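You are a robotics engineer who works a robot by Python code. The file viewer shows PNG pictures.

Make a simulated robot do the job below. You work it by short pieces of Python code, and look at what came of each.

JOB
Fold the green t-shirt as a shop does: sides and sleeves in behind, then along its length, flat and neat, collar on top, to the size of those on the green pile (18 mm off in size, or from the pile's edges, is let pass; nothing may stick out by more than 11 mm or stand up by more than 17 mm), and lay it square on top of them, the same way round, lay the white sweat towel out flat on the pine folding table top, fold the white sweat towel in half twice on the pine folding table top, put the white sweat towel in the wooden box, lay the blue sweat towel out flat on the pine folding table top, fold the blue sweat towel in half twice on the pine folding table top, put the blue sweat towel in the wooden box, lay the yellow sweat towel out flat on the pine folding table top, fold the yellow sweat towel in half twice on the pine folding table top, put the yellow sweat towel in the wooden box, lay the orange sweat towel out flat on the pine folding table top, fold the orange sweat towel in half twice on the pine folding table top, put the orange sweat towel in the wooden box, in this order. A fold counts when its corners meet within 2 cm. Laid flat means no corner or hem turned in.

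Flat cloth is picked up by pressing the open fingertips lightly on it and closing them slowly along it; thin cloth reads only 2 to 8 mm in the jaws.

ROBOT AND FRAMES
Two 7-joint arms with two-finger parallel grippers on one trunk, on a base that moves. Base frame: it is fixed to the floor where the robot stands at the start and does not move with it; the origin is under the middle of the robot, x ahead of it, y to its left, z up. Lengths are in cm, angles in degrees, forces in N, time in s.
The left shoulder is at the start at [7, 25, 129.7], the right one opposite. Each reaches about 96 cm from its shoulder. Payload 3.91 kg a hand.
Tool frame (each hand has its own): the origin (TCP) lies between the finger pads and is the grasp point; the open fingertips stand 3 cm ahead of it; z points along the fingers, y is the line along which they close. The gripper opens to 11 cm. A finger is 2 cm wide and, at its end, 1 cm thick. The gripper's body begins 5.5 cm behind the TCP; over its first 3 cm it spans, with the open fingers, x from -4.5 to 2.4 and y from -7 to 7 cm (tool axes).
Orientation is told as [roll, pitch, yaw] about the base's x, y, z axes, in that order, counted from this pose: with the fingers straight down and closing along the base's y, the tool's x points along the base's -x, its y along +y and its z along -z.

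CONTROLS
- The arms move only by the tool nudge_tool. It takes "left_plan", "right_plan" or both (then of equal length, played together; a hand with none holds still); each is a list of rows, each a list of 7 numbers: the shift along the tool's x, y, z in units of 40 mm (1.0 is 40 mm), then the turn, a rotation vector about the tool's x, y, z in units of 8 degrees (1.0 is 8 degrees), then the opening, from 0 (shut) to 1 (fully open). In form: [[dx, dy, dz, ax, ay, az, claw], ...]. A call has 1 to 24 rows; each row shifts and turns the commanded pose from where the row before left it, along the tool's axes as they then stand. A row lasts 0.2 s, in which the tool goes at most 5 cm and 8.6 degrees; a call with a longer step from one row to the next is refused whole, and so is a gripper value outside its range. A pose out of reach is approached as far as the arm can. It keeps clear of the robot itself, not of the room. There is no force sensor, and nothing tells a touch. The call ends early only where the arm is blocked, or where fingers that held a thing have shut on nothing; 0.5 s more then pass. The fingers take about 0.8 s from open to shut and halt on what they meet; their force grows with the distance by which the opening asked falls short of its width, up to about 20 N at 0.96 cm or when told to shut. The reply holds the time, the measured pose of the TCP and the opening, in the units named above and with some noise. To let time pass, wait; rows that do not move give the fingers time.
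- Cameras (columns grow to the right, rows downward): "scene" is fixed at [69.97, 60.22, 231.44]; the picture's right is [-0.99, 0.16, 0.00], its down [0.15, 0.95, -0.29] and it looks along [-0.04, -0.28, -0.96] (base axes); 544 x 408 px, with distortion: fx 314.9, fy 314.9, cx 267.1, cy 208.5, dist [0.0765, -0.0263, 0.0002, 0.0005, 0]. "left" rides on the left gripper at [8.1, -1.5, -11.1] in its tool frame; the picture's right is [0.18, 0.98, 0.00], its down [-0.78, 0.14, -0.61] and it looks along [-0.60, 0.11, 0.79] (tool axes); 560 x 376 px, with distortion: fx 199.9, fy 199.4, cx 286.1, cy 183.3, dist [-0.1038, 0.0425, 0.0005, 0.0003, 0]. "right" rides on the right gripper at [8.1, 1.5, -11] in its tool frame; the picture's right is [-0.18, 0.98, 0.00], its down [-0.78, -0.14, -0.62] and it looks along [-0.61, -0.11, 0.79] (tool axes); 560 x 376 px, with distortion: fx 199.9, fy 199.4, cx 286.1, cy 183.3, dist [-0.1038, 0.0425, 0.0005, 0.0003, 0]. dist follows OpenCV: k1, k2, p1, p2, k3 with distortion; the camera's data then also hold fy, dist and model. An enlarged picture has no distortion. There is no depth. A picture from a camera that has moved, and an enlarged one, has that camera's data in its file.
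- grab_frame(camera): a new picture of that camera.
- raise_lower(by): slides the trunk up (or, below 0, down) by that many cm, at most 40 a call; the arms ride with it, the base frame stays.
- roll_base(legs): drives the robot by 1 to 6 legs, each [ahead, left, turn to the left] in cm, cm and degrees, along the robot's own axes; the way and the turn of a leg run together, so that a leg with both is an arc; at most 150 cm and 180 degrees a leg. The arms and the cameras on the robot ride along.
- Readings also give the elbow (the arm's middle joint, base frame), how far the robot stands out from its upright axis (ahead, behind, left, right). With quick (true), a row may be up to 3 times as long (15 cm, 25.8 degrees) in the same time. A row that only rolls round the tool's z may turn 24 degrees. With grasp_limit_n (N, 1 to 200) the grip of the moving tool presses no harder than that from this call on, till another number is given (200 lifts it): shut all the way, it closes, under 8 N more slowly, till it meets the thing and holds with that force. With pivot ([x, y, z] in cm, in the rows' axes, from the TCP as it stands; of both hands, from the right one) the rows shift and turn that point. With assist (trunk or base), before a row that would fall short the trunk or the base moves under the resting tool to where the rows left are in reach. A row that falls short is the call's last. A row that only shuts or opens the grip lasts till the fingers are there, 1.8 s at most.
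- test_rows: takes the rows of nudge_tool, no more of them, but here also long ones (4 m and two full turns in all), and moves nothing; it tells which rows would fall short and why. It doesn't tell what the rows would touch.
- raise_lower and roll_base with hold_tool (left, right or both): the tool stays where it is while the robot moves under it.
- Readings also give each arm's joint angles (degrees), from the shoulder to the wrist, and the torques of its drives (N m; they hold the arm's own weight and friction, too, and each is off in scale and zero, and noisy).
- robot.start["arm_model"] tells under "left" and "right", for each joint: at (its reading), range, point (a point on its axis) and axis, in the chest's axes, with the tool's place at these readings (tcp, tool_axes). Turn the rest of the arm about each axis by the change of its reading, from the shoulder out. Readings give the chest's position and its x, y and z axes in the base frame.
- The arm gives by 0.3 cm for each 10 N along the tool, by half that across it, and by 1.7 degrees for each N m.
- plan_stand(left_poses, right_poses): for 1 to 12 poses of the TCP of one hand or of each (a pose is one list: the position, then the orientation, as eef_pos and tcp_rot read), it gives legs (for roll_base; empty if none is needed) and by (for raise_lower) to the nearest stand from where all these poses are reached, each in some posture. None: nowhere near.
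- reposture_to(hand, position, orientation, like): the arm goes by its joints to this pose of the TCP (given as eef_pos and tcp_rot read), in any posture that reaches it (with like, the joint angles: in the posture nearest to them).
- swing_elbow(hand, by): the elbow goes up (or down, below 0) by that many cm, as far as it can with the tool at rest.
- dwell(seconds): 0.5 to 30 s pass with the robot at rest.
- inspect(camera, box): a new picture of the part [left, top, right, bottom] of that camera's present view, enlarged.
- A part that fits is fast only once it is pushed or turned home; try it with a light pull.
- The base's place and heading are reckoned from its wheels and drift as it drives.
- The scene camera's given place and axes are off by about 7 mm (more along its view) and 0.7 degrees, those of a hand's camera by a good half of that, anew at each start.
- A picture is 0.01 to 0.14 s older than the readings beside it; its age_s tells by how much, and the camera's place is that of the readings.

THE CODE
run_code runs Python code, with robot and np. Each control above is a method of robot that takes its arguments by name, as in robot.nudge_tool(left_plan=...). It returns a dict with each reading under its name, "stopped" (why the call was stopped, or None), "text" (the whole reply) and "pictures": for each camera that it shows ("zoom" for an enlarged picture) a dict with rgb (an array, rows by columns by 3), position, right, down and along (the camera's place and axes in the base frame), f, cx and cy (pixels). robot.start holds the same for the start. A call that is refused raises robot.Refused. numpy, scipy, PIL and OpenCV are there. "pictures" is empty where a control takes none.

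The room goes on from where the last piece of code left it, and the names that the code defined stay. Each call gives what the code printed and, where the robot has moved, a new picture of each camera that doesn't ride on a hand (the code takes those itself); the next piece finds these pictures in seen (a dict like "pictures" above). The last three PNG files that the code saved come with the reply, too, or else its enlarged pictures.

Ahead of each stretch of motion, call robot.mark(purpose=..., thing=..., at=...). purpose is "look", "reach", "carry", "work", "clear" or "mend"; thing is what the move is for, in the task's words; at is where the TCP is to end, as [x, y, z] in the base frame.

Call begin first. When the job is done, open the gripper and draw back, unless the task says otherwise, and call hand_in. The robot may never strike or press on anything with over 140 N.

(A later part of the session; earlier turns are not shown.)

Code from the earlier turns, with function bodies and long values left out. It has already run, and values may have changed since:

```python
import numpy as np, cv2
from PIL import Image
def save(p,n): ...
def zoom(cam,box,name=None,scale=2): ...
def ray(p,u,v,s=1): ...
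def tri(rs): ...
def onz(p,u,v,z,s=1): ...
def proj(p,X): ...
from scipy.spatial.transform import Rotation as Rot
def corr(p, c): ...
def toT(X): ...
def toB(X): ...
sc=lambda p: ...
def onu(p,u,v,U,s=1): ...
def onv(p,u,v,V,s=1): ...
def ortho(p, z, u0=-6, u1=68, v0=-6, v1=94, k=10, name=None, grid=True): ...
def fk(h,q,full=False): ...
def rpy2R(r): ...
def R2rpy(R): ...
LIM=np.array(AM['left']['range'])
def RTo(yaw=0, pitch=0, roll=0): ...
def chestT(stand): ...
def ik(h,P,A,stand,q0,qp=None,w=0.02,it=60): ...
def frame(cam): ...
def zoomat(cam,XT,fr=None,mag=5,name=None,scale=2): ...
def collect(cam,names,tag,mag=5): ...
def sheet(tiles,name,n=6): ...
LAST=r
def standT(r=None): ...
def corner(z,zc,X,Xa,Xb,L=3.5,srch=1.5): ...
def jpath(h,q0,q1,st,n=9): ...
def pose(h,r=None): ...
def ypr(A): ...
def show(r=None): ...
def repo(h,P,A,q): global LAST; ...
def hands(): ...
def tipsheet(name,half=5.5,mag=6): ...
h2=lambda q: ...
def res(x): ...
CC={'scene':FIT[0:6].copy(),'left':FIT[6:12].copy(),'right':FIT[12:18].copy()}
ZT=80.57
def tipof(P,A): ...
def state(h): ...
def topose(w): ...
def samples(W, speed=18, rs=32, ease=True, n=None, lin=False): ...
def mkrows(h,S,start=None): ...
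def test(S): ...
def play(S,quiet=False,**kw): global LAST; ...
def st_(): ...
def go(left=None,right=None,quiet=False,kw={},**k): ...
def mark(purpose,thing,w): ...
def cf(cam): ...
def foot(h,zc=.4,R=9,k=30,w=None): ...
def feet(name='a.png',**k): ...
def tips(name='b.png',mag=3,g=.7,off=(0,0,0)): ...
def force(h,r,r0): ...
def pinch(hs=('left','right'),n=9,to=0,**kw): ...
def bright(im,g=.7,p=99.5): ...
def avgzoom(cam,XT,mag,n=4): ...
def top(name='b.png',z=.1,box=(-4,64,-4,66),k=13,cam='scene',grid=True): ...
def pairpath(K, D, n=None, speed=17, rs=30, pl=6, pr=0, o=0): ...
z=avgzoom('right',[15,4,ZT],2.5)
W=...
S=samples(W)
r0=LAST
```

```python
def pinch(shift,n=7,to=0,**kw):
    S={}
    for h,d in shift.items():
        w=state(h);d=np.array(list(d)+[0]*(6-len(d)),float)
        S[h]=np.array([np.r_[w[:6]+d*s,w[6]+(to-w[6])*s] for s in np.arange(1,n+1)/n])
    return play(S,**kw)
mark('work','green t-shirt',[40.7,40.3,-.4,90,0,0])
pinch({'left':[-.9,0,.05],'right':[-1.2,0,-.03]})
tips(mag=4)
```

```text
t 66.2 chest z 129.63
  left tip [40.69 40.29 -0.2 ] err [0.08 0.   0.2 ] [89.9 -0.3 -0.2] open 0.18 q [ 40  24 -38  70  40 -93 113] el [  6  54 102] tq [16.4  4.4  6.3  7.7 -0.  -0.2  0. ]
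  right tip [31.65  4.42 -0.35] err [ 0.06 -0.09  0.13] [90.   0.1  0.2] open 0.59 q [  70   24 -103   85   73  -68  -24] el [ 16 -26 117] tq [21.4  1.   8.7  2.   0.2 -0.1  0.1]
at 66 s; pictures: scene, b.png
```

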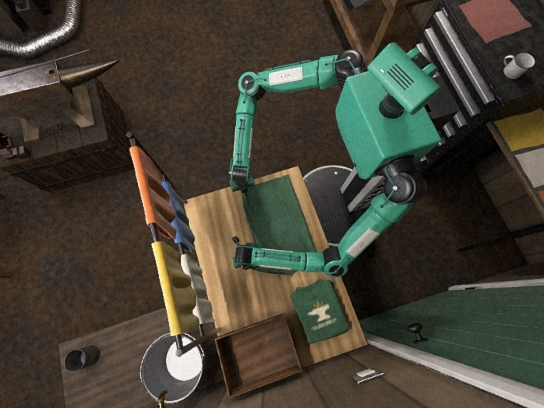

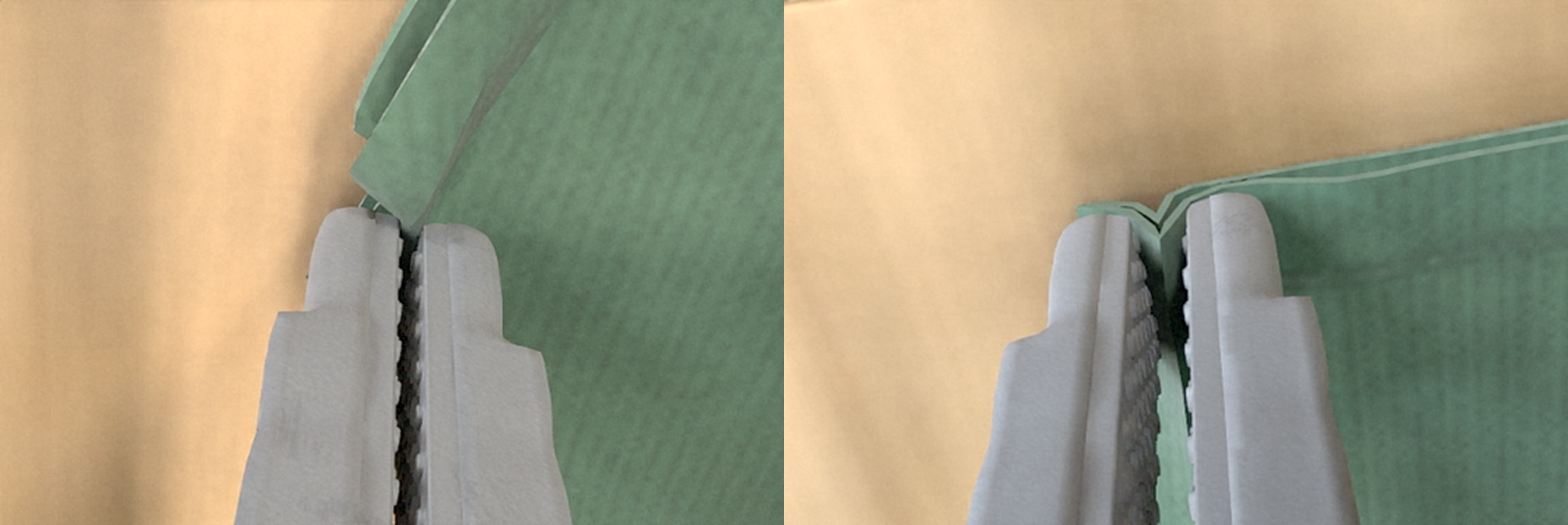

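```python
def arc(u0,u1,h1,H,v,a0,a1,n,roll1,yaw=90,h0=-.3):
    a=np.radians(a0+(a1-a0)*(1-np.cos(np.pi*np.arange(1,n+1)/n))/2);f=a/np.pi
    u=(u0+u1)/2+(u0-u1)/2*np.cos(a);h=h0+(h1-h0)*f+(H-(h0+h1)/2)*np.sin(a)
    return np.c_[u,np.full(n,v),h,np.full(n,yaw),np.zeros(n),roll1*f,np.zeros(n)]
S={'left':arc(40.6,13.8,1.9,11.2,40.3,0,80,10,-42),'right':arc(31.6,23.0,1.3,4.0,4.5,0,80,10,-42)}
mark('work','green t-shirt',[13.8,40.3,1.9,90,0,-42]);play(S);tips(mag=2.2);_=top('a.png',box=(0,48,-2,58),k=17)
```

```text
t 68.7 chest z 129.7
  left tip [29.48 40.29 11.01] err [-0.05 -0.01  0.09] [ 90.1   0.  -18.7] open 0.18 q [ 24  39 -32 115  36 -95 130] el [ -5  63 102] tq [11.8  8.2  8.4  7.8 -0.3  0.6  0. ]
  right tip [28.16  4.45  3.96] err [ 0.13 -0.04  0.11] [ 90.   -0.1 -18.4] open 0.59 q [  72   30 -107  106   47  -70   -1] el [ 15 -30 118] tq [20.5  0.2  9.5  3.6 -0.1  0.   0.1]
at 69 s; pictures: scene, b.png, a.png
```

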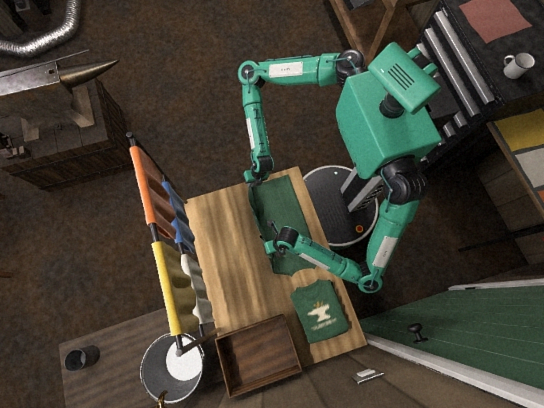

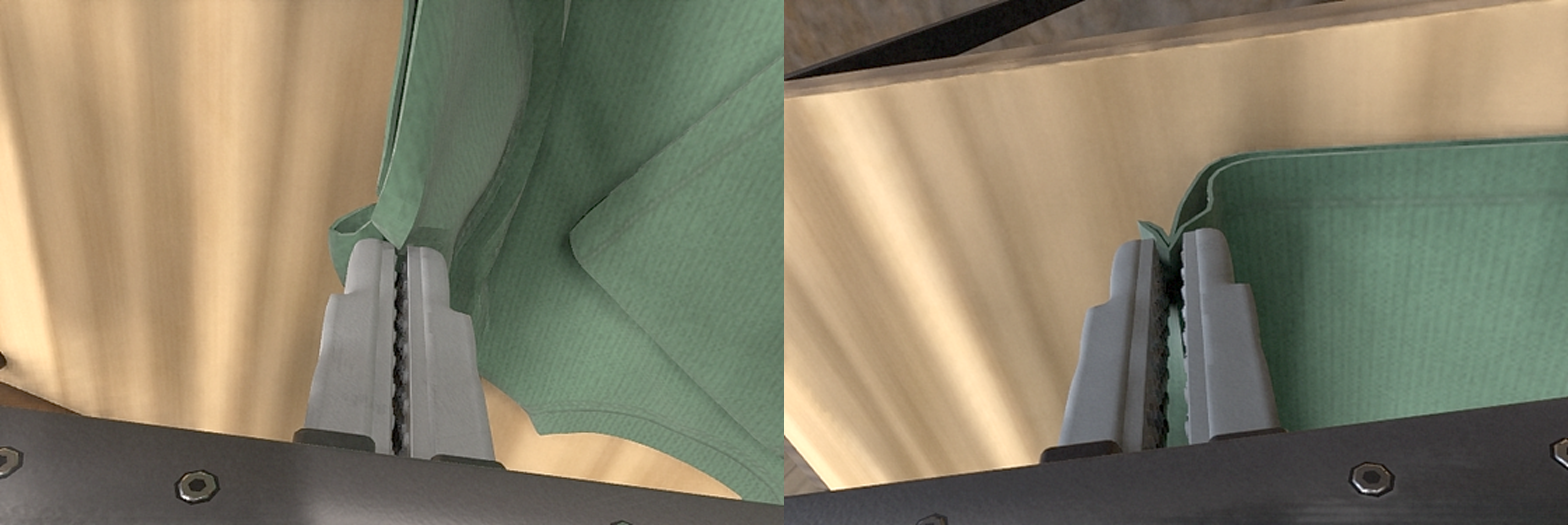

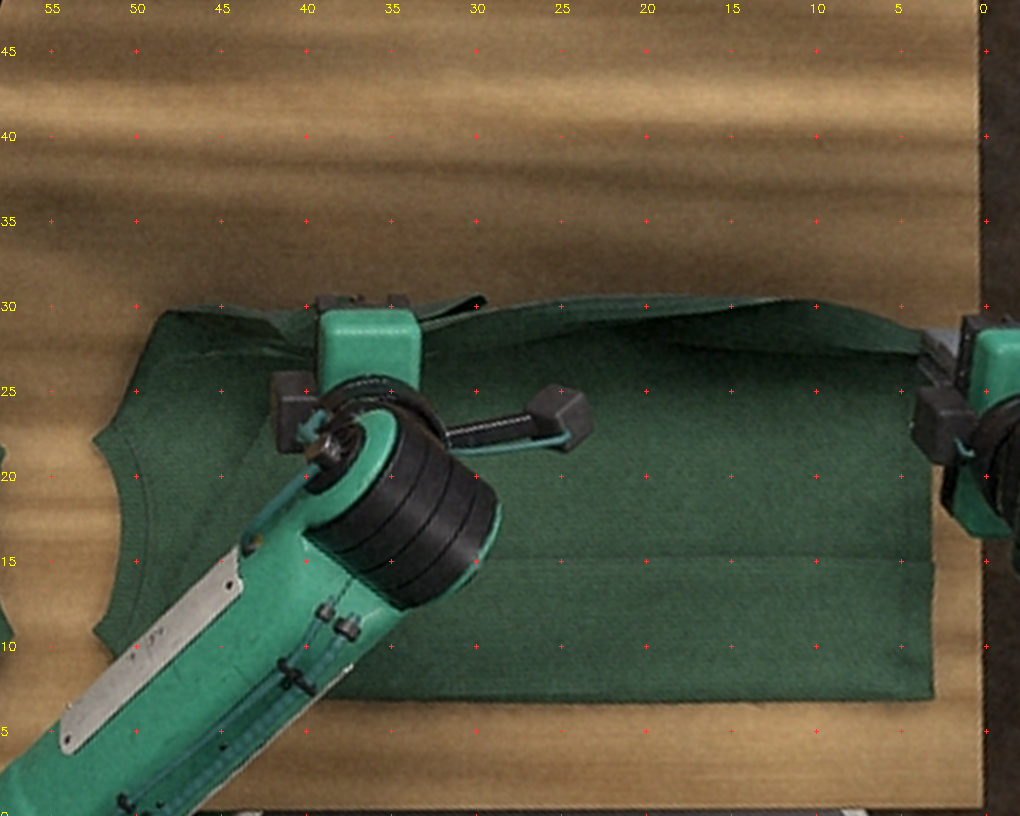

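```python
S={'left':arc(40.6,13.8,2.0,12.2,40.3,80,180,12,-42),'right':arc(31.6,22.8,1.6,5.0,4.5,80,180,12,-42)}
for h,d in(('left',1.0),('right',1.0)): S[h][:4,2]-=d*np.array([.9,.7,.4,.15])
play(S);tips(mag=2.2);_=top('a.png',box=(0,48,-2,58),k=17)
```

```text
t 72.1 chest z 129.7
  left tip [13.73 40.27  2.02] err [-0.06 -0.03  0.03] [ 89.7   0.1 -41.7] open 0.15 q [-16  49 -33 131  -9 -62 150] el [-25  68 103] tq [ 2.7  9.3  5.7 10.6 -0.8  0.5  0.1]
  right tip [22.81  4.43  1.76] err [ 0.02 -0.08  0.17] [ 90.1   0.2 -41.8] open 0.57 q [  63   30 -115  116    7  -81   21] el [ 12 -30 113] tq [17.6  1.5  7.9  4.7 -0.4 -0.1  0. ]
at 72 s; pictures: scene, b.png, a.png
```

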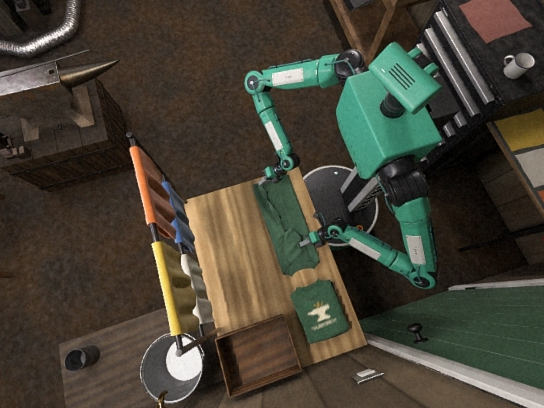

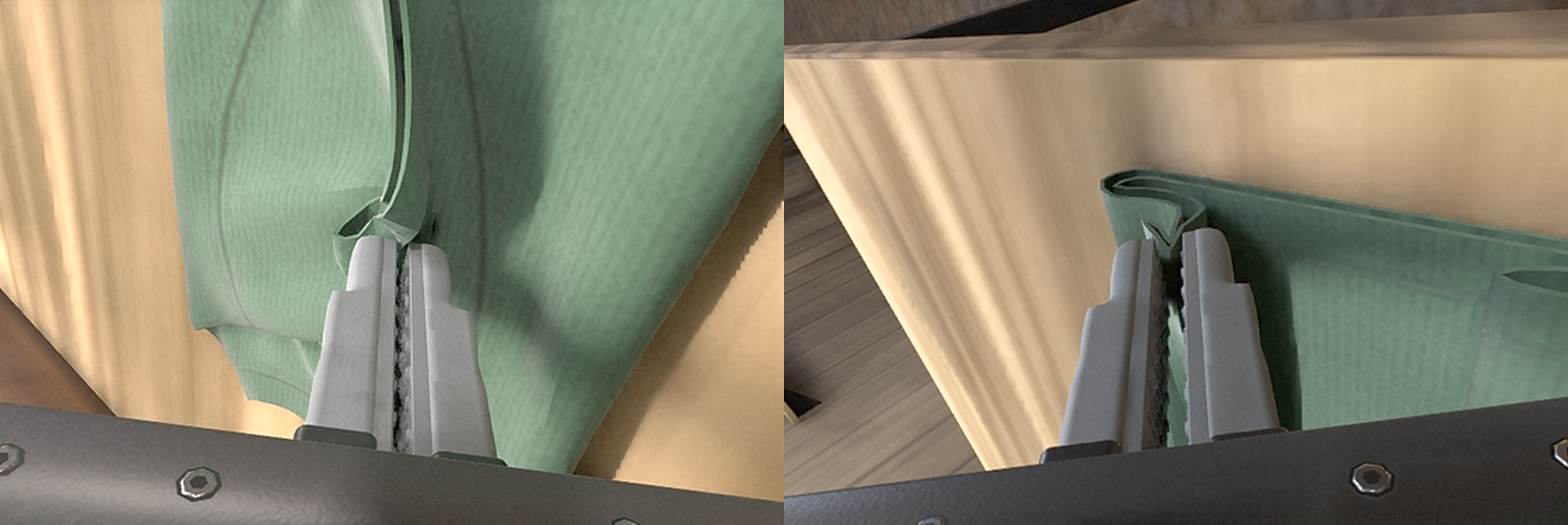

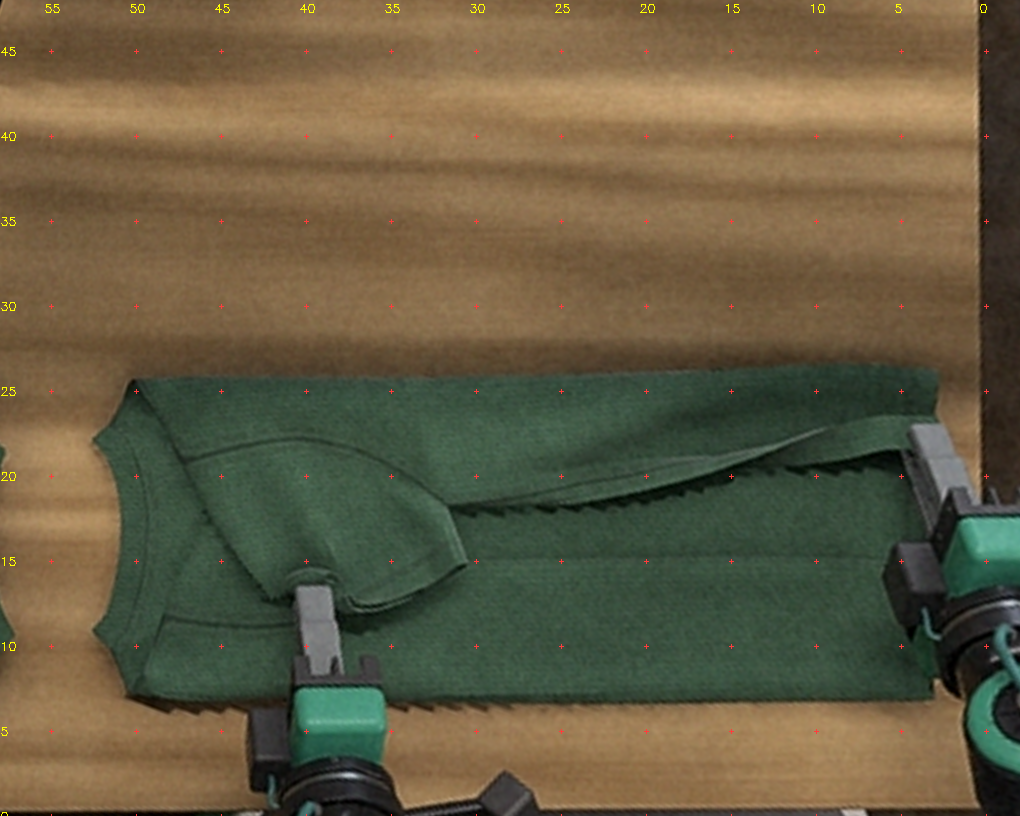

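```python
def release(hs,dirn,steps):
    S={}
    for h in hs:
        w=state(h);d=np.array(dirn[h] if isinstance(dirn,dict) else dirn,float)
        S[h]=np.array([np.r_[w[0]+d[0]*a,w[1]+d[1]*a,w[2]+up,w[3:6],o] for a,up,o in steps])
    return S
S=release(('left','right'),(-1,0),[(.05,.05,1.2),(.1,.1,2),(.4,.15,2),(1.4,.3,2),(2.8,.6,2.2),(4.2,1.3,2.5),(5.4,2.8,2.8),(6,4.5,3)])
mark('clear','green t-shirt',S['left'][-1]);play(S);tips(mag=1.8);_=top('a.png',box=(0,36,-2,58),k=17)
```

```text
t 75.2 chest z 129.71
  left tip [ 7.73 40.31  6.49] err [-0.06  0.01 -0.01] [ 90.    0.2 -41.9] open 2.84 q [-29  50 -27 142 -14 -65 150] el [-31  69 106] tq [ 0.1  8.6  4.  10.8 -0.7  0.5  0.1]
  right tip [16.82  4.48  6.17] err [ 0.02 -0.02  0.07] [ 90.2  -0.1 -42. ] open 2.86 q [  63   30 -116  128    7  -92   22] el [ 12 -30 113] tq [14.8  1.2  7.   5.2 -0.6 -0.2  0.1]
at 75 s; pictures: scene, b.png, a.png
```

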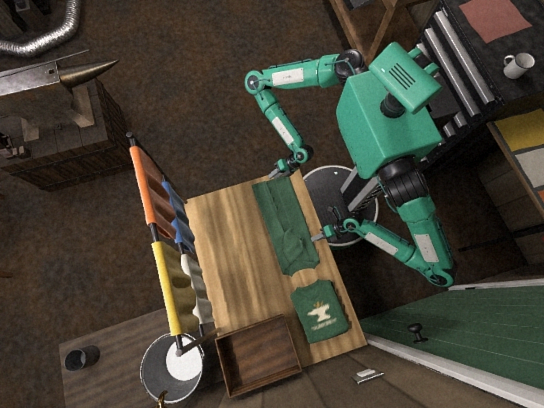

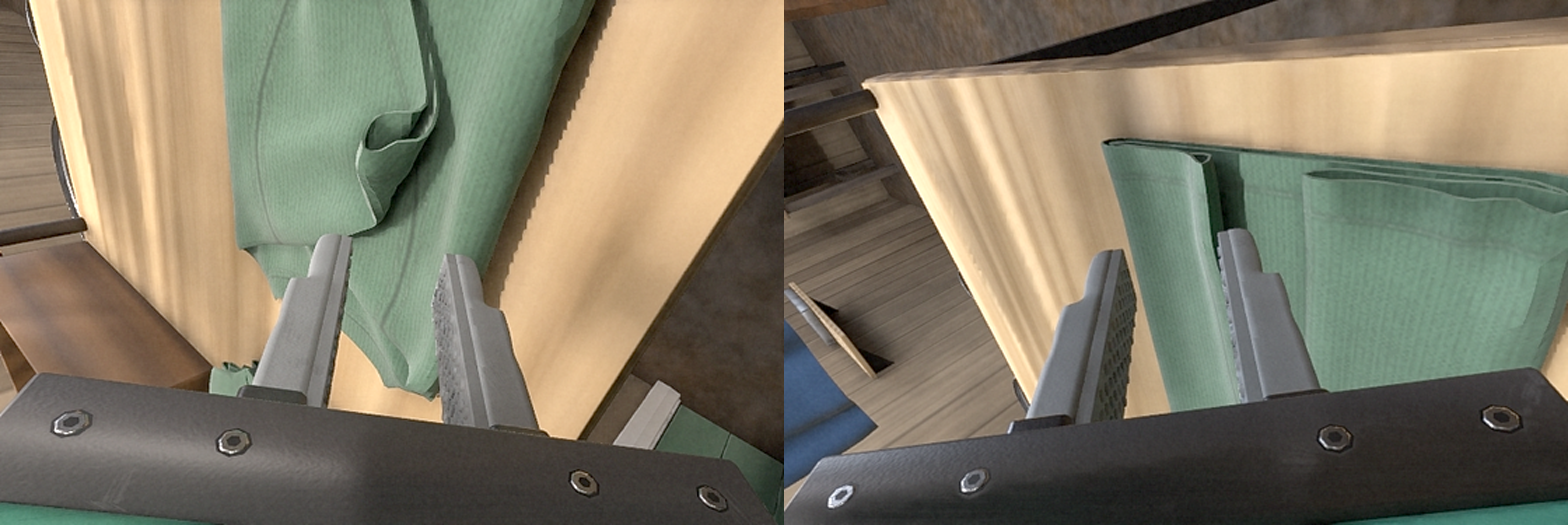

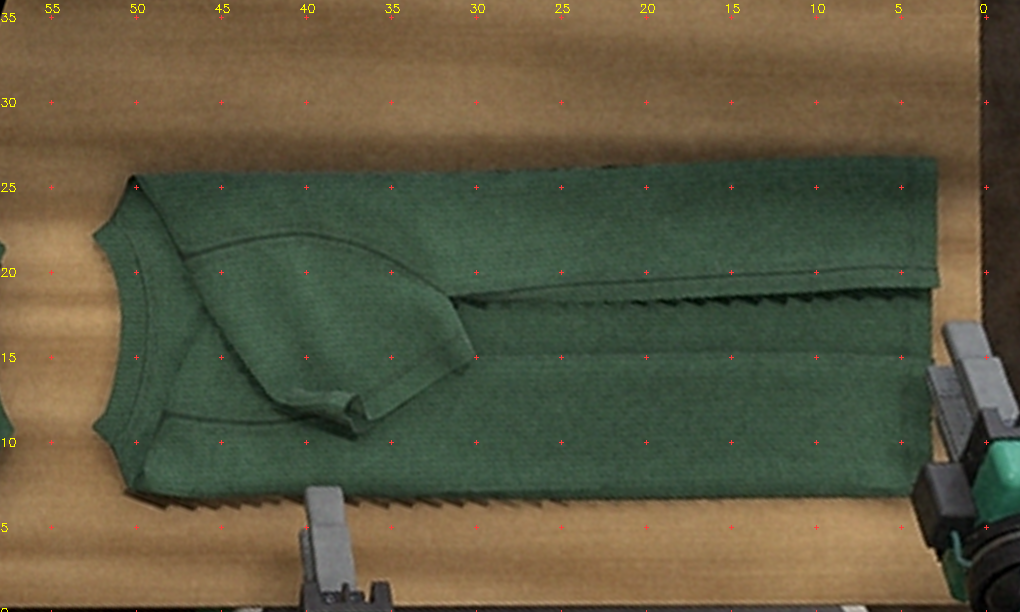

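```python
def pic(cam,XT,mag,name,g=.75):
    z=avgzoom(cam,[XT[0],XT[1],ZT+XT[2]],mag,3);im=Image.fromarray(bright(z['rgb'],g));im.resize((im.width*2,im.height*2),Image.BICUBIC).save(name);return corr(z,CC[cam])
za=pic('left',[12,38,1.5],4,'a.png');zb=pic('right',[21,4,0],4,'b.png');zc=pic('scene',[12,38,1.5],6,'c.png')
```

```text
at 75 s; pictures: a.png, b.png, c.png
```

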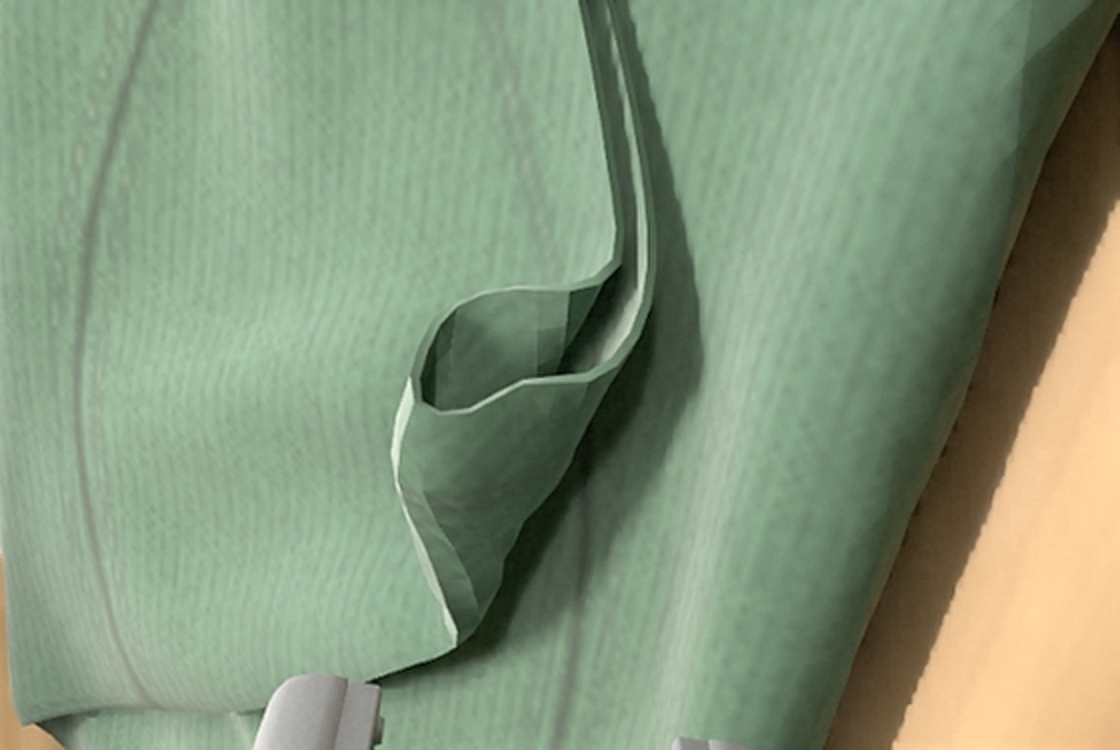

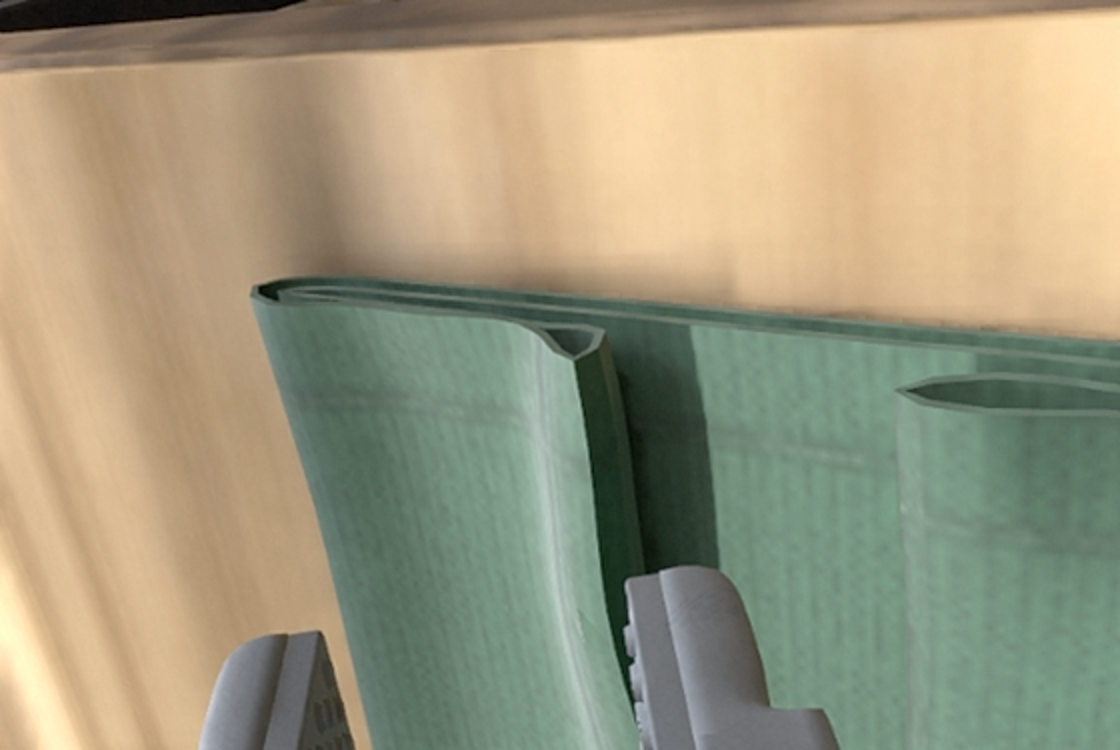

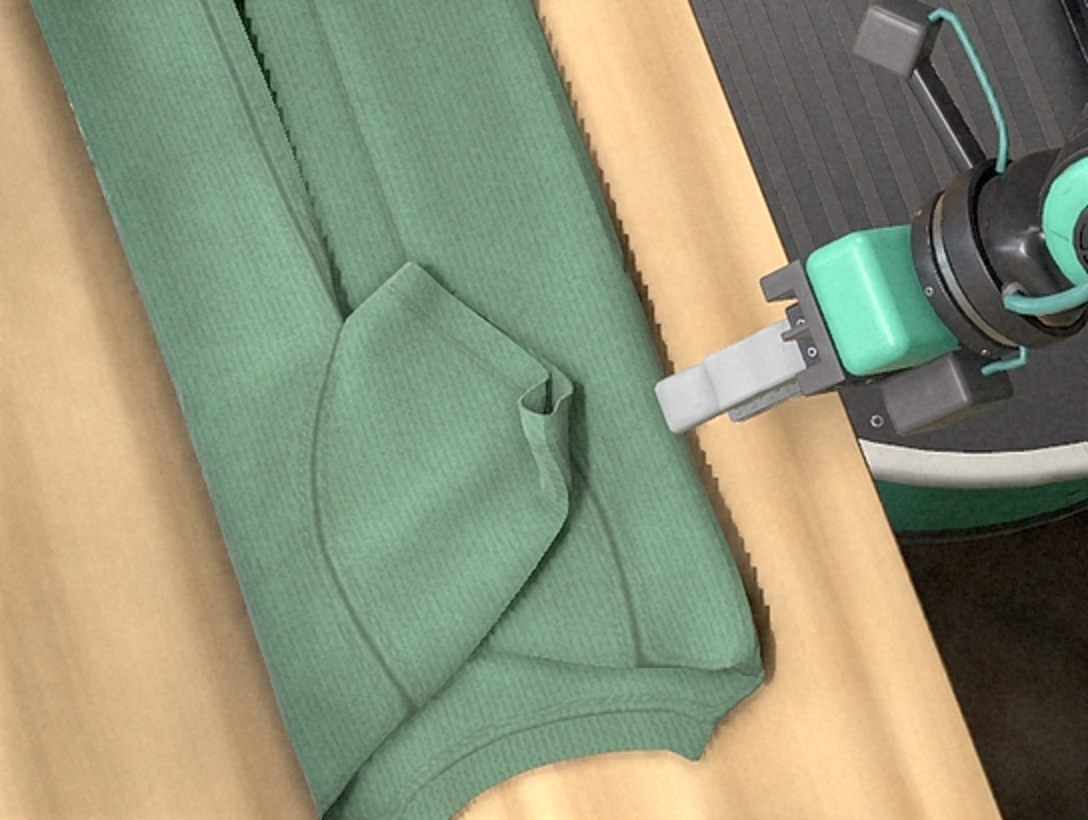

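```python
def tri2(*a):
    X,e=tri([ray(z,*q,2) for z,q in a]);return toT(X)-[0,0,ZT],e
for qa,qc in[((425,402),(524,408)),((612,265),(548,372)),((456,645),(566,512))]: print(*tri2((za,qa),(zc,qc)))
```

```text
[13.03 37.99  3.14] [0.29 0.29]
[11.52 36.33  1.52] [0.08 0.08]
[12.78 41.96  1.82] [0.04 0.04]
at 75 s; pictures: none, as the robot has not moved
```

```python
mark('mend','green t-shirt',[9.8,38.6,1.2,90,0,-36])
go(left=[[13,39.2,6.3,90,0,-38,0.5],[16.5,38.6,4.2,90,0,-36,0],[15.8,38.6,2.5,90,0,-36,0],[12,38.6,2.25,90,0,-36,0],[10.3,38.6,1.8,90,0,-36,0],[9.9,38.6,.9,90,0,-36,0]],speed=8)
za=pic('left',[11,38,1.5],3,'a.png')
go(left=[[9.5,38.6,3,90,0,-35,0],[9.5,37,6,88,0,-33,1]],speed=10)
zb=pic('left',[11,38,1.5],3,'b.png');_=top('c.png',box=(0,36,-2,58),k=17)
```

```text
t 78.3 chest z 129.67
  left tip [ 9.88 38.56  0.9 ] err [-0.02 -0.04  0.  ] [ 89.9  -0.  -35.9] open 0.0 q [-21  45 -32 133  -7 -66 145] el [-28  66 102] tq [ 1.6  7.9  4.4 11.3 -0.7  0.4  0. ]
  right tip [16.79  4.45  6.16] err [-0.01 -0.06  0.06] [ 90.2  -0.1 -42. ] open 2.86 q [  63   30 -116  128    7  -93   22] el [ 12 -30 113] tq [15.6  1.3  7.   5.5 -0.5 -0.2 -0. ]
t 80.1 chest z 129.74
  left tip [ 9.48 36.98  6.01] err [-0.02 -0.02  0.01] [ 88.2  -0.2 -32.9] open 0.99 q [-16  45 -33 141   0 -77 142] el [-26  66 101] tq [ 1.9  8.6  4.7 10.7 -0.7  0.7  0.1]
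  right tip [16.77  4.45  6.16] err [-0.03 -0.06  0.06] [ 90.2  -0.1 -42. ] open 2.86 q [  63   30 -116  128    7  -93   22] el [ 12 -30 113] tq [15.6  0.7  7.   5.6 -0.5 -0.2 -0. ]
at 80 s; pictures: scene, a.png, b.png, c.png
```

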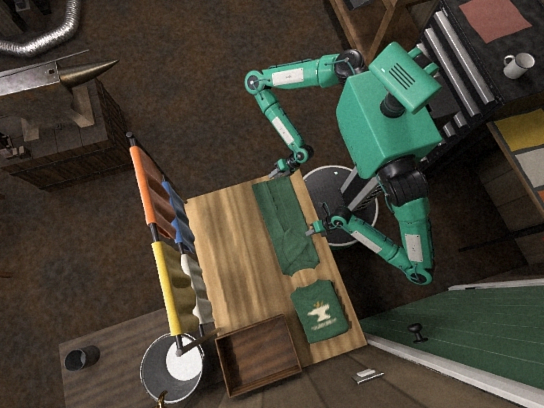

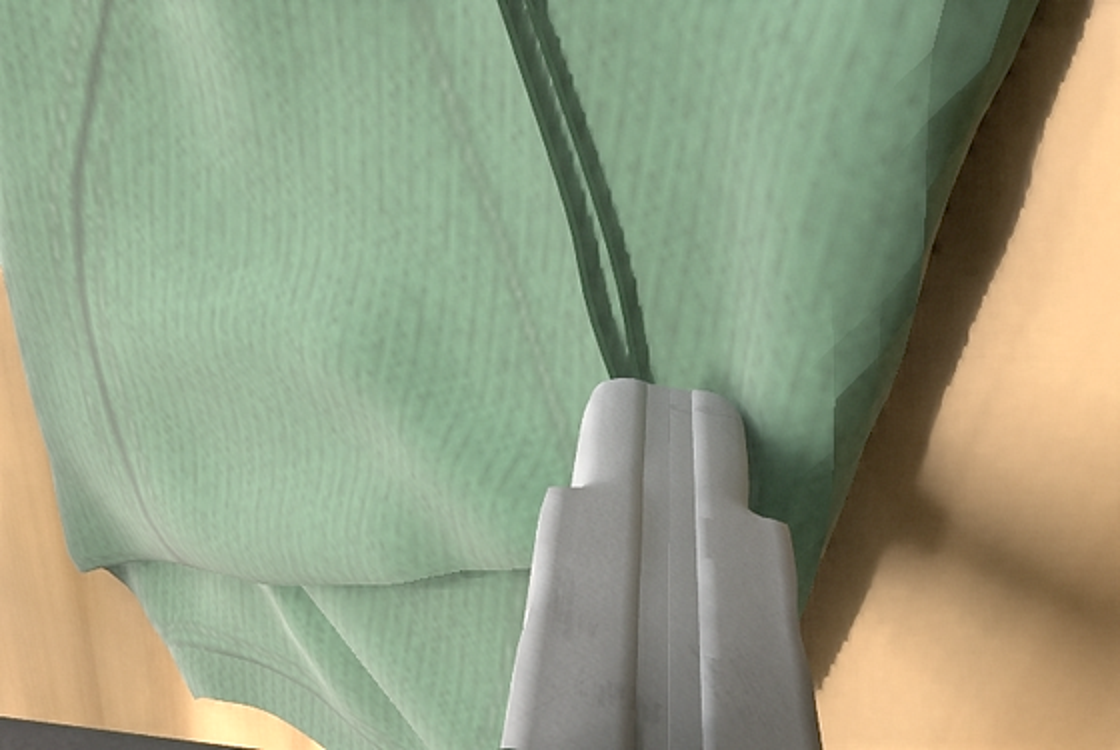

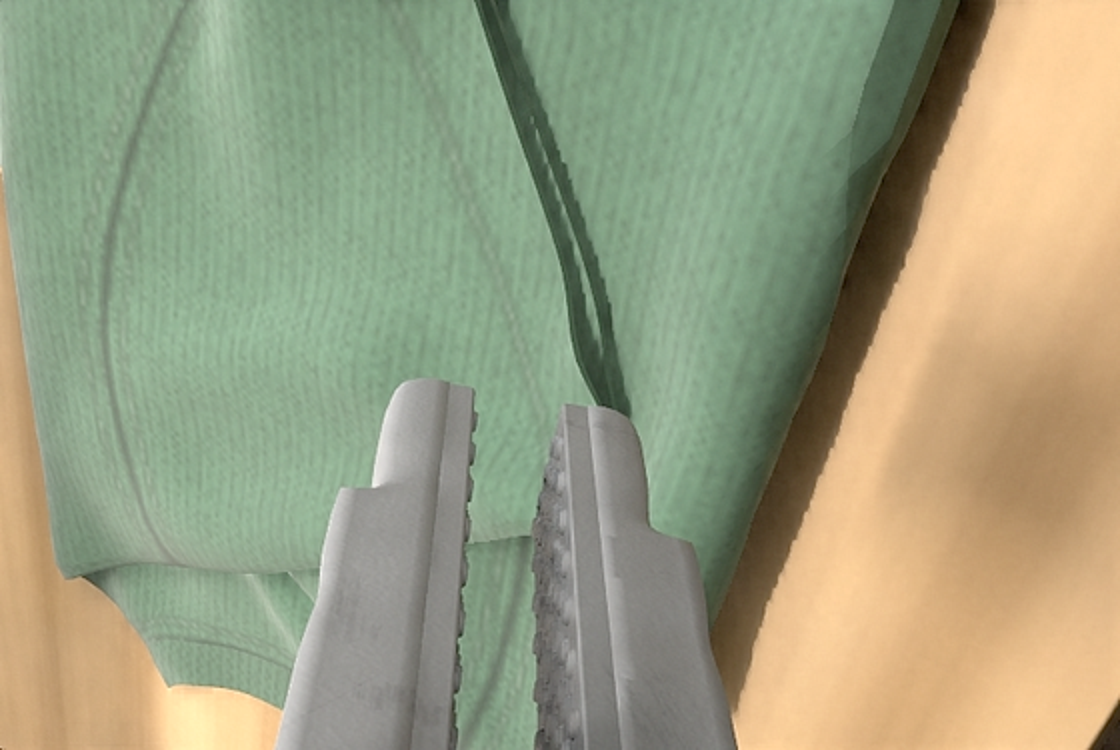

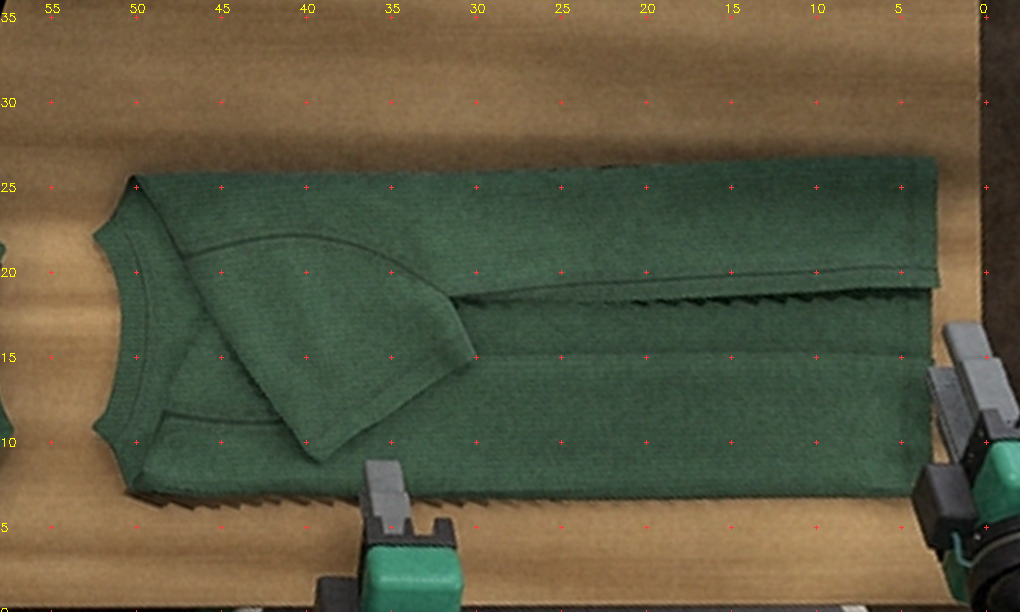

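```python
def simik(h,q0,Ws,st,Wt=np.ones(7),lim=0.0,sub=3):
    c,Rc=chestT(st);q=np.array(q0,float);out=[]
    for w in Ws:
        P,A,o=topose(w);Pd=Rc.T@(P-c);Ad=Rc.T@A
        for i in range(sub):
            p,a,pts,ax=fk(h,q,True)
            e=np.r_[Pd-p,Rot.from_matrix(Ad@a.T).as_rotvec()*20]
            J=np.vstack([np.cross(ax,p-pts).T,ax.T*20]);Wi=1/np.array(Wt,float)
            for tr in range(3):
                dq=np.degrees(Wi*(J.T@np.linalg.solve((J*Wi)@J.T+.3*np.eye(6),e)))
                bad=((q+dq<LIM[:,0]+3)&(dq<0))|((q+dq>LIM[:,1]-3)&(dq>0))
                if not (bad&(Wi>1e-3)).any():break
                Wi=np.where(bad,1e-4,Wi)
            q=np.clip(q+dq,LIM[:,0],LIM[:,1])
        p,a,pts,ax=fk(h,q,True)
        out.append((q.copy(),np.linalg.norm(Pd-p)+np.linalg.norm(Rot.from_matrix(Ad@a.T).as_rotvec())*20,Rc@pts[3]+c,Rc@pts[5]+c))
    return out
st=standT()
S=pairpath([[48.5,48.5,39.5,90,89.5,-20],[45.5,48.5,36.5,90,89.5,-20],[28,48.5,19.5,90,89.5,-27],[15,48.5,6.5,90,89.5,-37],[11,48.5,2.8,90,89.5,-40],[8.8,48.5,1.3,90,89.5,-40]],44.5,speed=13)
print(simik('left',[73,36,-42,81,51,-108,113],S['left'],st)[-1][0].round(),[-19,69,-42,132,-15,-58,169])
print(simik('right',[100,23,-89,78,82,-85,-34],S['right'],st)[-1][0].round(),[58,26,-126,129,0,-98,32])
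S=pairpath([[49.3,24.1,9,.9,0,0],[49,28,18,9,8,-3],[48.6,33.5,28,24,23,-8],[48.4,40,36,45,44,-14],[48.4,45.5,39.5,68,67,-18],[48.5,48.5,39.5,90,89.5,-20]],44.5,n=24)
print(simik('left',[59,10,-55,56,46,-89,35],S['left'],st)[-1][0].round(),[73,36,-42,81,51,-108,113])
print(simik('right',[57,4,-94,113,58,-98,108],S['right'],st)[-1][0].round(),[100,23,-89,78,82,-85,-34])
```

```text
[-20.  69. -41. 132. -16. -58. 169.] [-19, 69, -42, 132, -15, -58, 169]
[  58.   25. -127.  128.    1.  -99.   34.] [58, 26, -126, 129, 0, -98, 32]
[  68.   32.  -32.   81.   42. -112.  108.] [73, 36, -42, 81, 51, -108, 113]
[ 94.  22. -79.  78.  74. -91. -35.] [100, 23, -89, 78, 82, -85, -34]
at 80 s; pictures: none, as the robot has not moved
```

```python
def segd(a,b,c,d):
    s=np.linspace(0,1,12)[:,None];X=a+(b-a)*s;Y=c+(d-c)*s;return np.linalg.norm(X[:,None]-Y[None],axis=2).min()
def simseq(keys,q0=None,st0=None,w0=None,verbose=True,step=3.):
    # keys: list of (label, left wp, right wp, stand); straight lines between them
    q={h:np.array((q0 or {}).get(h,LAST[h+'_joint angles']),float) for h in('left','right')}
    w={h:np.array((w0 or {}).get(h,state(h)),float) for h in q};stp=np.array(st0 or standT(),float);worst=0
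    for lab,wl,wr,stn in keys:
        tg={'left':np.array(wl if wl is not None else w['left'],float),'right':np.array(wr if wr is not None else w['right'],float)};stn=np.array(stn if stn is not None else stp,float)
        for h in q: w[h][3]+=360*np.round((tg[h][3]-w[h][3])/360)
        n=int(max([np.abs(tg[h][:6]-w[h][:6]).max() for h in q]+[np.abs(stn-stp).max()])/step)+1;err=0;dmin=99;vmax=-99
        for i in range(1,n+1):
            o={}
            for h in q:
                o[h]=simik(h,q[h],[w[h]+(tg[h]-w[h])*i/n],stp+(stn-stp)*i/n)[0];q[h]=o[h][0];err=max(err,o[h][1])
            dmin=min(dmin,segd(o['left'][2],o['left'][3],o['right'][2],o['right'][3]));vmax=max(vmax,o['left'][2][1])
        w=tg;stp=stn;worst=max(worst,err)
        if verbose: print(f'{lab:8s} err {err:4.1f} gap {dmin:3.0f} Lelv {vmax:3.0f} L',q['left'].round().astype(int),o['left'][2].round().astype(int),'R',q['right'].round().astype(int),o['right'][2].round().astype(int))
    return q,worst
def two(v,h,roll,uL=10.5,uR=23,p=8,o=0): return [uL,v,h,0,p,roll,o],[uR,v,h,180,p,-roll,o]
for B,C in[((-25,27,15,135),(-25,30,45,135)),((-25,24,20,130),(-26,27,50,135))]:
    print(B,C)
    simseq([('hem',*two(4.9,0,0),None),('top',*two(26,16,-10),None),('baseB',None,None,B),('end',*two(46.5,2,-25),None),
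        ('up',*two(50,6,-20),None),('over',*two(28,6,30),None),('grasp',*two(28,.5,40),None),('hang',*two(45,29,20),None),('baseC',None,None,C),('touch',*two(57,28,15),None),('lay',*two(80,5,10),None)])
```

```text
(-25, 27, 15, 135) (-25, 30, 45, 135)
hem      err  0.0 gap  18 Lelv  66 L [  29    6  -76  104   23 -103   80] [ 1 41 95] R [  94   12 -141   95  101  -42 -107] [ 21 -18 131]
top      err  0.0 gap  18 Lelv  62 L [  29   38  -51  140   49 -105   74] [ -2  62 102] R [ 103  -13 -125   79  120  -69 -103] [ 19  -1 137]
baseB    err  0.0 gap  18 Lelv  62 L [  34    7  -72  119   35 -105   72] [ -3  62 103] R [ 108   15 -141  109  107  -51  -91] [ 27   5 146]
end      err  0.0 gap  18 Lelv  81 L [ 22  43 -63 113  53 -62  40] [-19  81 107] R [  78  -20 -139   51  117  -75 -102] [ 20  28 126]
up       err  0.0 gap  18 Lelv  83 L [ 25  47 -61 119  53 -69  43] [-19  83 110] R [  83  -20 -136   53  119  -73 -101] [ 20  28 129]
over     err  0.0 gap  18 Lelv  82 L [  55   -9 -108   92   50 -112   95] [  9  53 112] R [  91   32 -144  107   86   -9  -94] [ 27  -6 134]
grasp    err  0.0 gap  17 Lelv  52 L [  51  -15 -115   77   49 -112   94] [  7  49 110] R [  70   42 -125   99  105  -10 -129] [ 23 -13 123]
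hang     err  0.0 gap  17 Lelv  75 L [  82   21  -93  131   75 -111   95] [  9  75 130] R [ 109   17 -120  105  111  -42  -88] [ 27   4 146]
baseC    err  0.0 gap  18 Lelv  75 L [  84  -11  -94  110   71 -107   76] [ -3  73 131] R [ 126   61 -142  132   91  -43  -71] [ 35   5 146]
touch    err  0.0 gap  18 Lelv  83 L [ 84   8 -93 114  69 -98  62] [-12  83 131] R [ 117   39 -133  115  102  -43  -70] [ 36  21 148]
lay      err  0.0 gap  18 Lelv  88 L [  69   26 -104   89   57  -65   30] [-24  88 122] R [  79    2 -123   51  113  -47  -92] [ 26  45 127]
(-25, 24, 20, 130) (-26, 27, 50, 135)
hem      err  0.0 gap  18 Lelv  66 L [  29    6  -76  104   23 -103   80] [ 1 41 95] R [  94   12 -141   95  101  -42 -107] [ 21 -18 131]
top      err  0.0 gap  18 Lelv  62 L [  29   38  -51  140   49 -105   74] [ -2  62 102] R [ 103  -13 -125   79  120  -69 -103] [ 19  -1 137]
baseB    err  0.0 gap  18 Lelv  61 L [  39    5  -70  121   42 -110   71] [ -3  60 100] R [ 114   20 -140  112  111  -54  -89] [ 28   3 144]
end      err  0.0 gap  18 Lelv  78 L [ 25  41 -58 116  58 -71  35] [-22  78 102] R [  85  -16 -137   57  120  -76  -98] [ 22  27 125]
up       err  0.0 gap  18 Lelv  80 L [ 29  45 -56 120  59 -77  38] [-22  80 105] R [  89  -16 -133   58  122  -75  -98] [ 22  27 128]
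over     err  0.0 gap  18 Lelv  79 L [  64  -10 -109   98   58 -111   97] [  9  53 113] R [  98   37 -144  114   75  -12  -78] [ 29  -8 133]
grasp    err  0.0 gap  17 Lelv  52 L [  60  -16 -118   85   57 -112   96] [  8  49 110] R [  83   42 -137  108   63   -4  -78] [ 28 -11 125]
hang     err  0.0 gap  17 Lelv  74 L [  89   21  -89  130   81 -111   89] [  5  74 129] R [ 115   19 -121  106  117  -44  -88] [ 27   4 146]
baseC    err  0.0 gap  18 Lelv  74 L [  86  -12  -95  106   70 -103   69] [ -8  71 132] R [ 126   66 -142  131   90  -46  -70] [ 35   5 144]
touch    err  0.0 gap  18 Lelv  80 L [ 86   5 -95 109  69 -94  55] [-16  80 132] R [ 117   43 -133  114  102  -44  -69] [ 36  20 147]
lay      err  0.0 gap  18 Lelv  84 L [  70   19 -104   79   61  -63   21] [-26  83 122] R [  79    6 -122   48  115  -48  -94] [ 25  44 126]
at 80 s; pictures: none, as the robot has not moved
```

```python
W={'left':[[9.5,28,8,62,2,-22,2],[10.2,11,7,12,5,-4,3.2],[10.4,4.7,3,0,6,0,3.2],[10.4,4.7,1.5,0,6,0,3.2]],
   'right':[[21,4.5,8,120,2,-26,3.2],[23.5,4.6,7,168,5,-4,3.2],[23.5,4.7,3,180,6,0,3.2],[23.5,4.7,1.5,180,6,0,3.2]]}
S=samples(W,rs=36);t=test(S);print(t)
if t.startswith('every'):
    mark('reach','green t-shirt',S['left'][-1]);play(S);feet(zc=.2);hands()
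```

```text
left 18 rows, max step 3.7 7.1
right 18 rows, max step 2.1 7.5
every row is in reach
t 84.9 chest z 129.56
  left tip [10.39  4.63  1.57] err [-0.01 -0.07  0.07] [-0.1  6.  -0.1] open 3.19 q [  37    6  -80  105   32 -102   86] el [ 5 41 98] tq [12.2 -5.   7.3  9.4 -0.2  0.   0.1]
  right tip [23.45  4.6   1.55] err [-0.04 -0.1   0.05] [179.7   6.1   0.1] open 3.15 q [  86   22 -125   98   87  -56 -103] el [ 18 -25 126] tq [23.1 -0.4  9.3  1.1  0.1  0.   0.1]
at 85 s; pictures: scene, a.png, left.png, right.png
```

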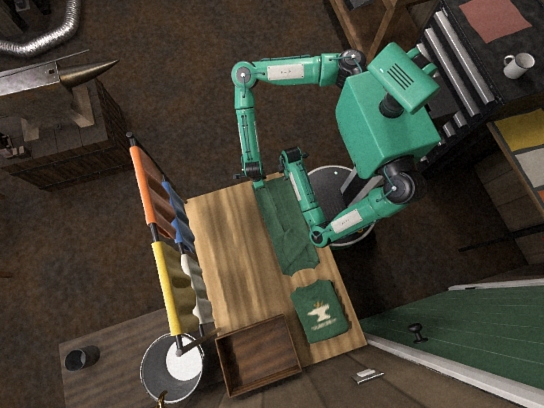

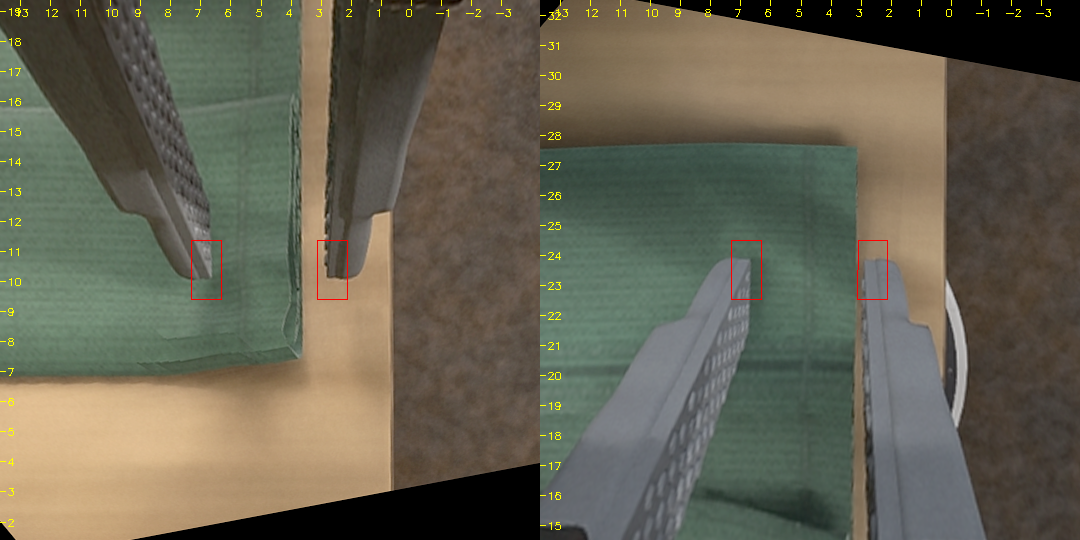

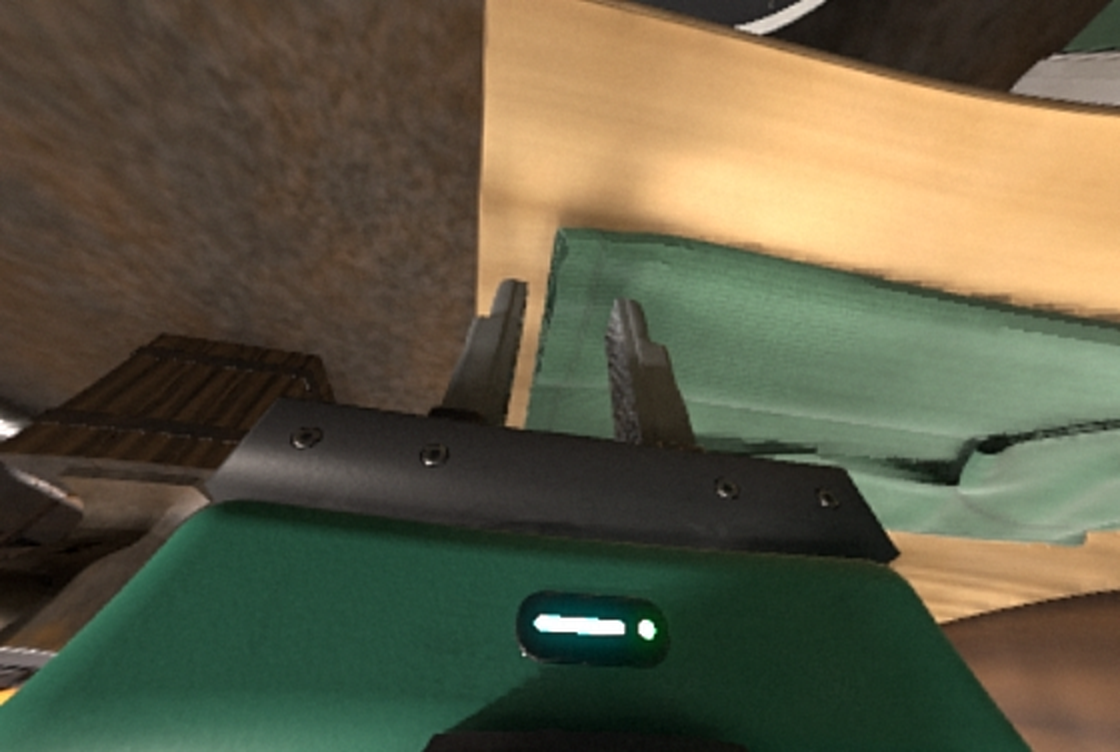

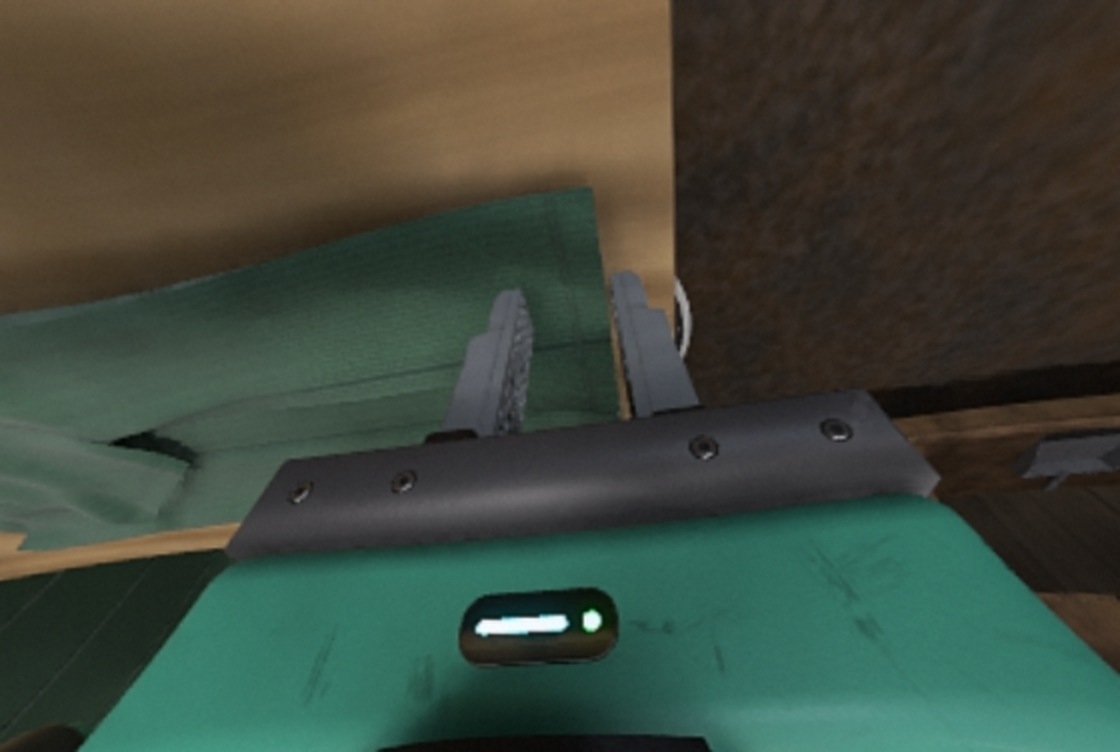

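```python
r0=LAST
go(left=[[10.8,5.95,.9,0,6,0,3.2],[10.8,5.95,-.25,0,6,0,3.2]],right=[[24,5.5,.9,180,6,0,3.2],[24,5.5,-.35,180,6,0,3.2]],speed=4)
print([force(h,LAST,r0) for h in('left','right')]);tips('a.png',mag=4)
```

```text
t 86.4 chest z 129.57
  left tip [10.76  5.91 -0.13] err [-0.04 -0.04  0.12] [ 0.   6.  -0.1] open 3.19 q [  36    8  -81  104   31 -100   85] el [ 4 42 97] tq [11.4 -5.   6.3  8.4 -0.   0.1  0. ]
  right tip [23.96  5.48 -0.09] err [-0.04 -0.02  0.26] [179.7   6.    0.1] open 3.15 q [  84   20 -125   94   87  -56 -104] el [ 19 -23 124] tq [21.  -0.8  7.4  1.4  0.2  0.2  0. ]
[np.float64(2.6743918086955216), np.float64(5.2811459188759775)]
at 86 s; pictures: scene, a.png
```

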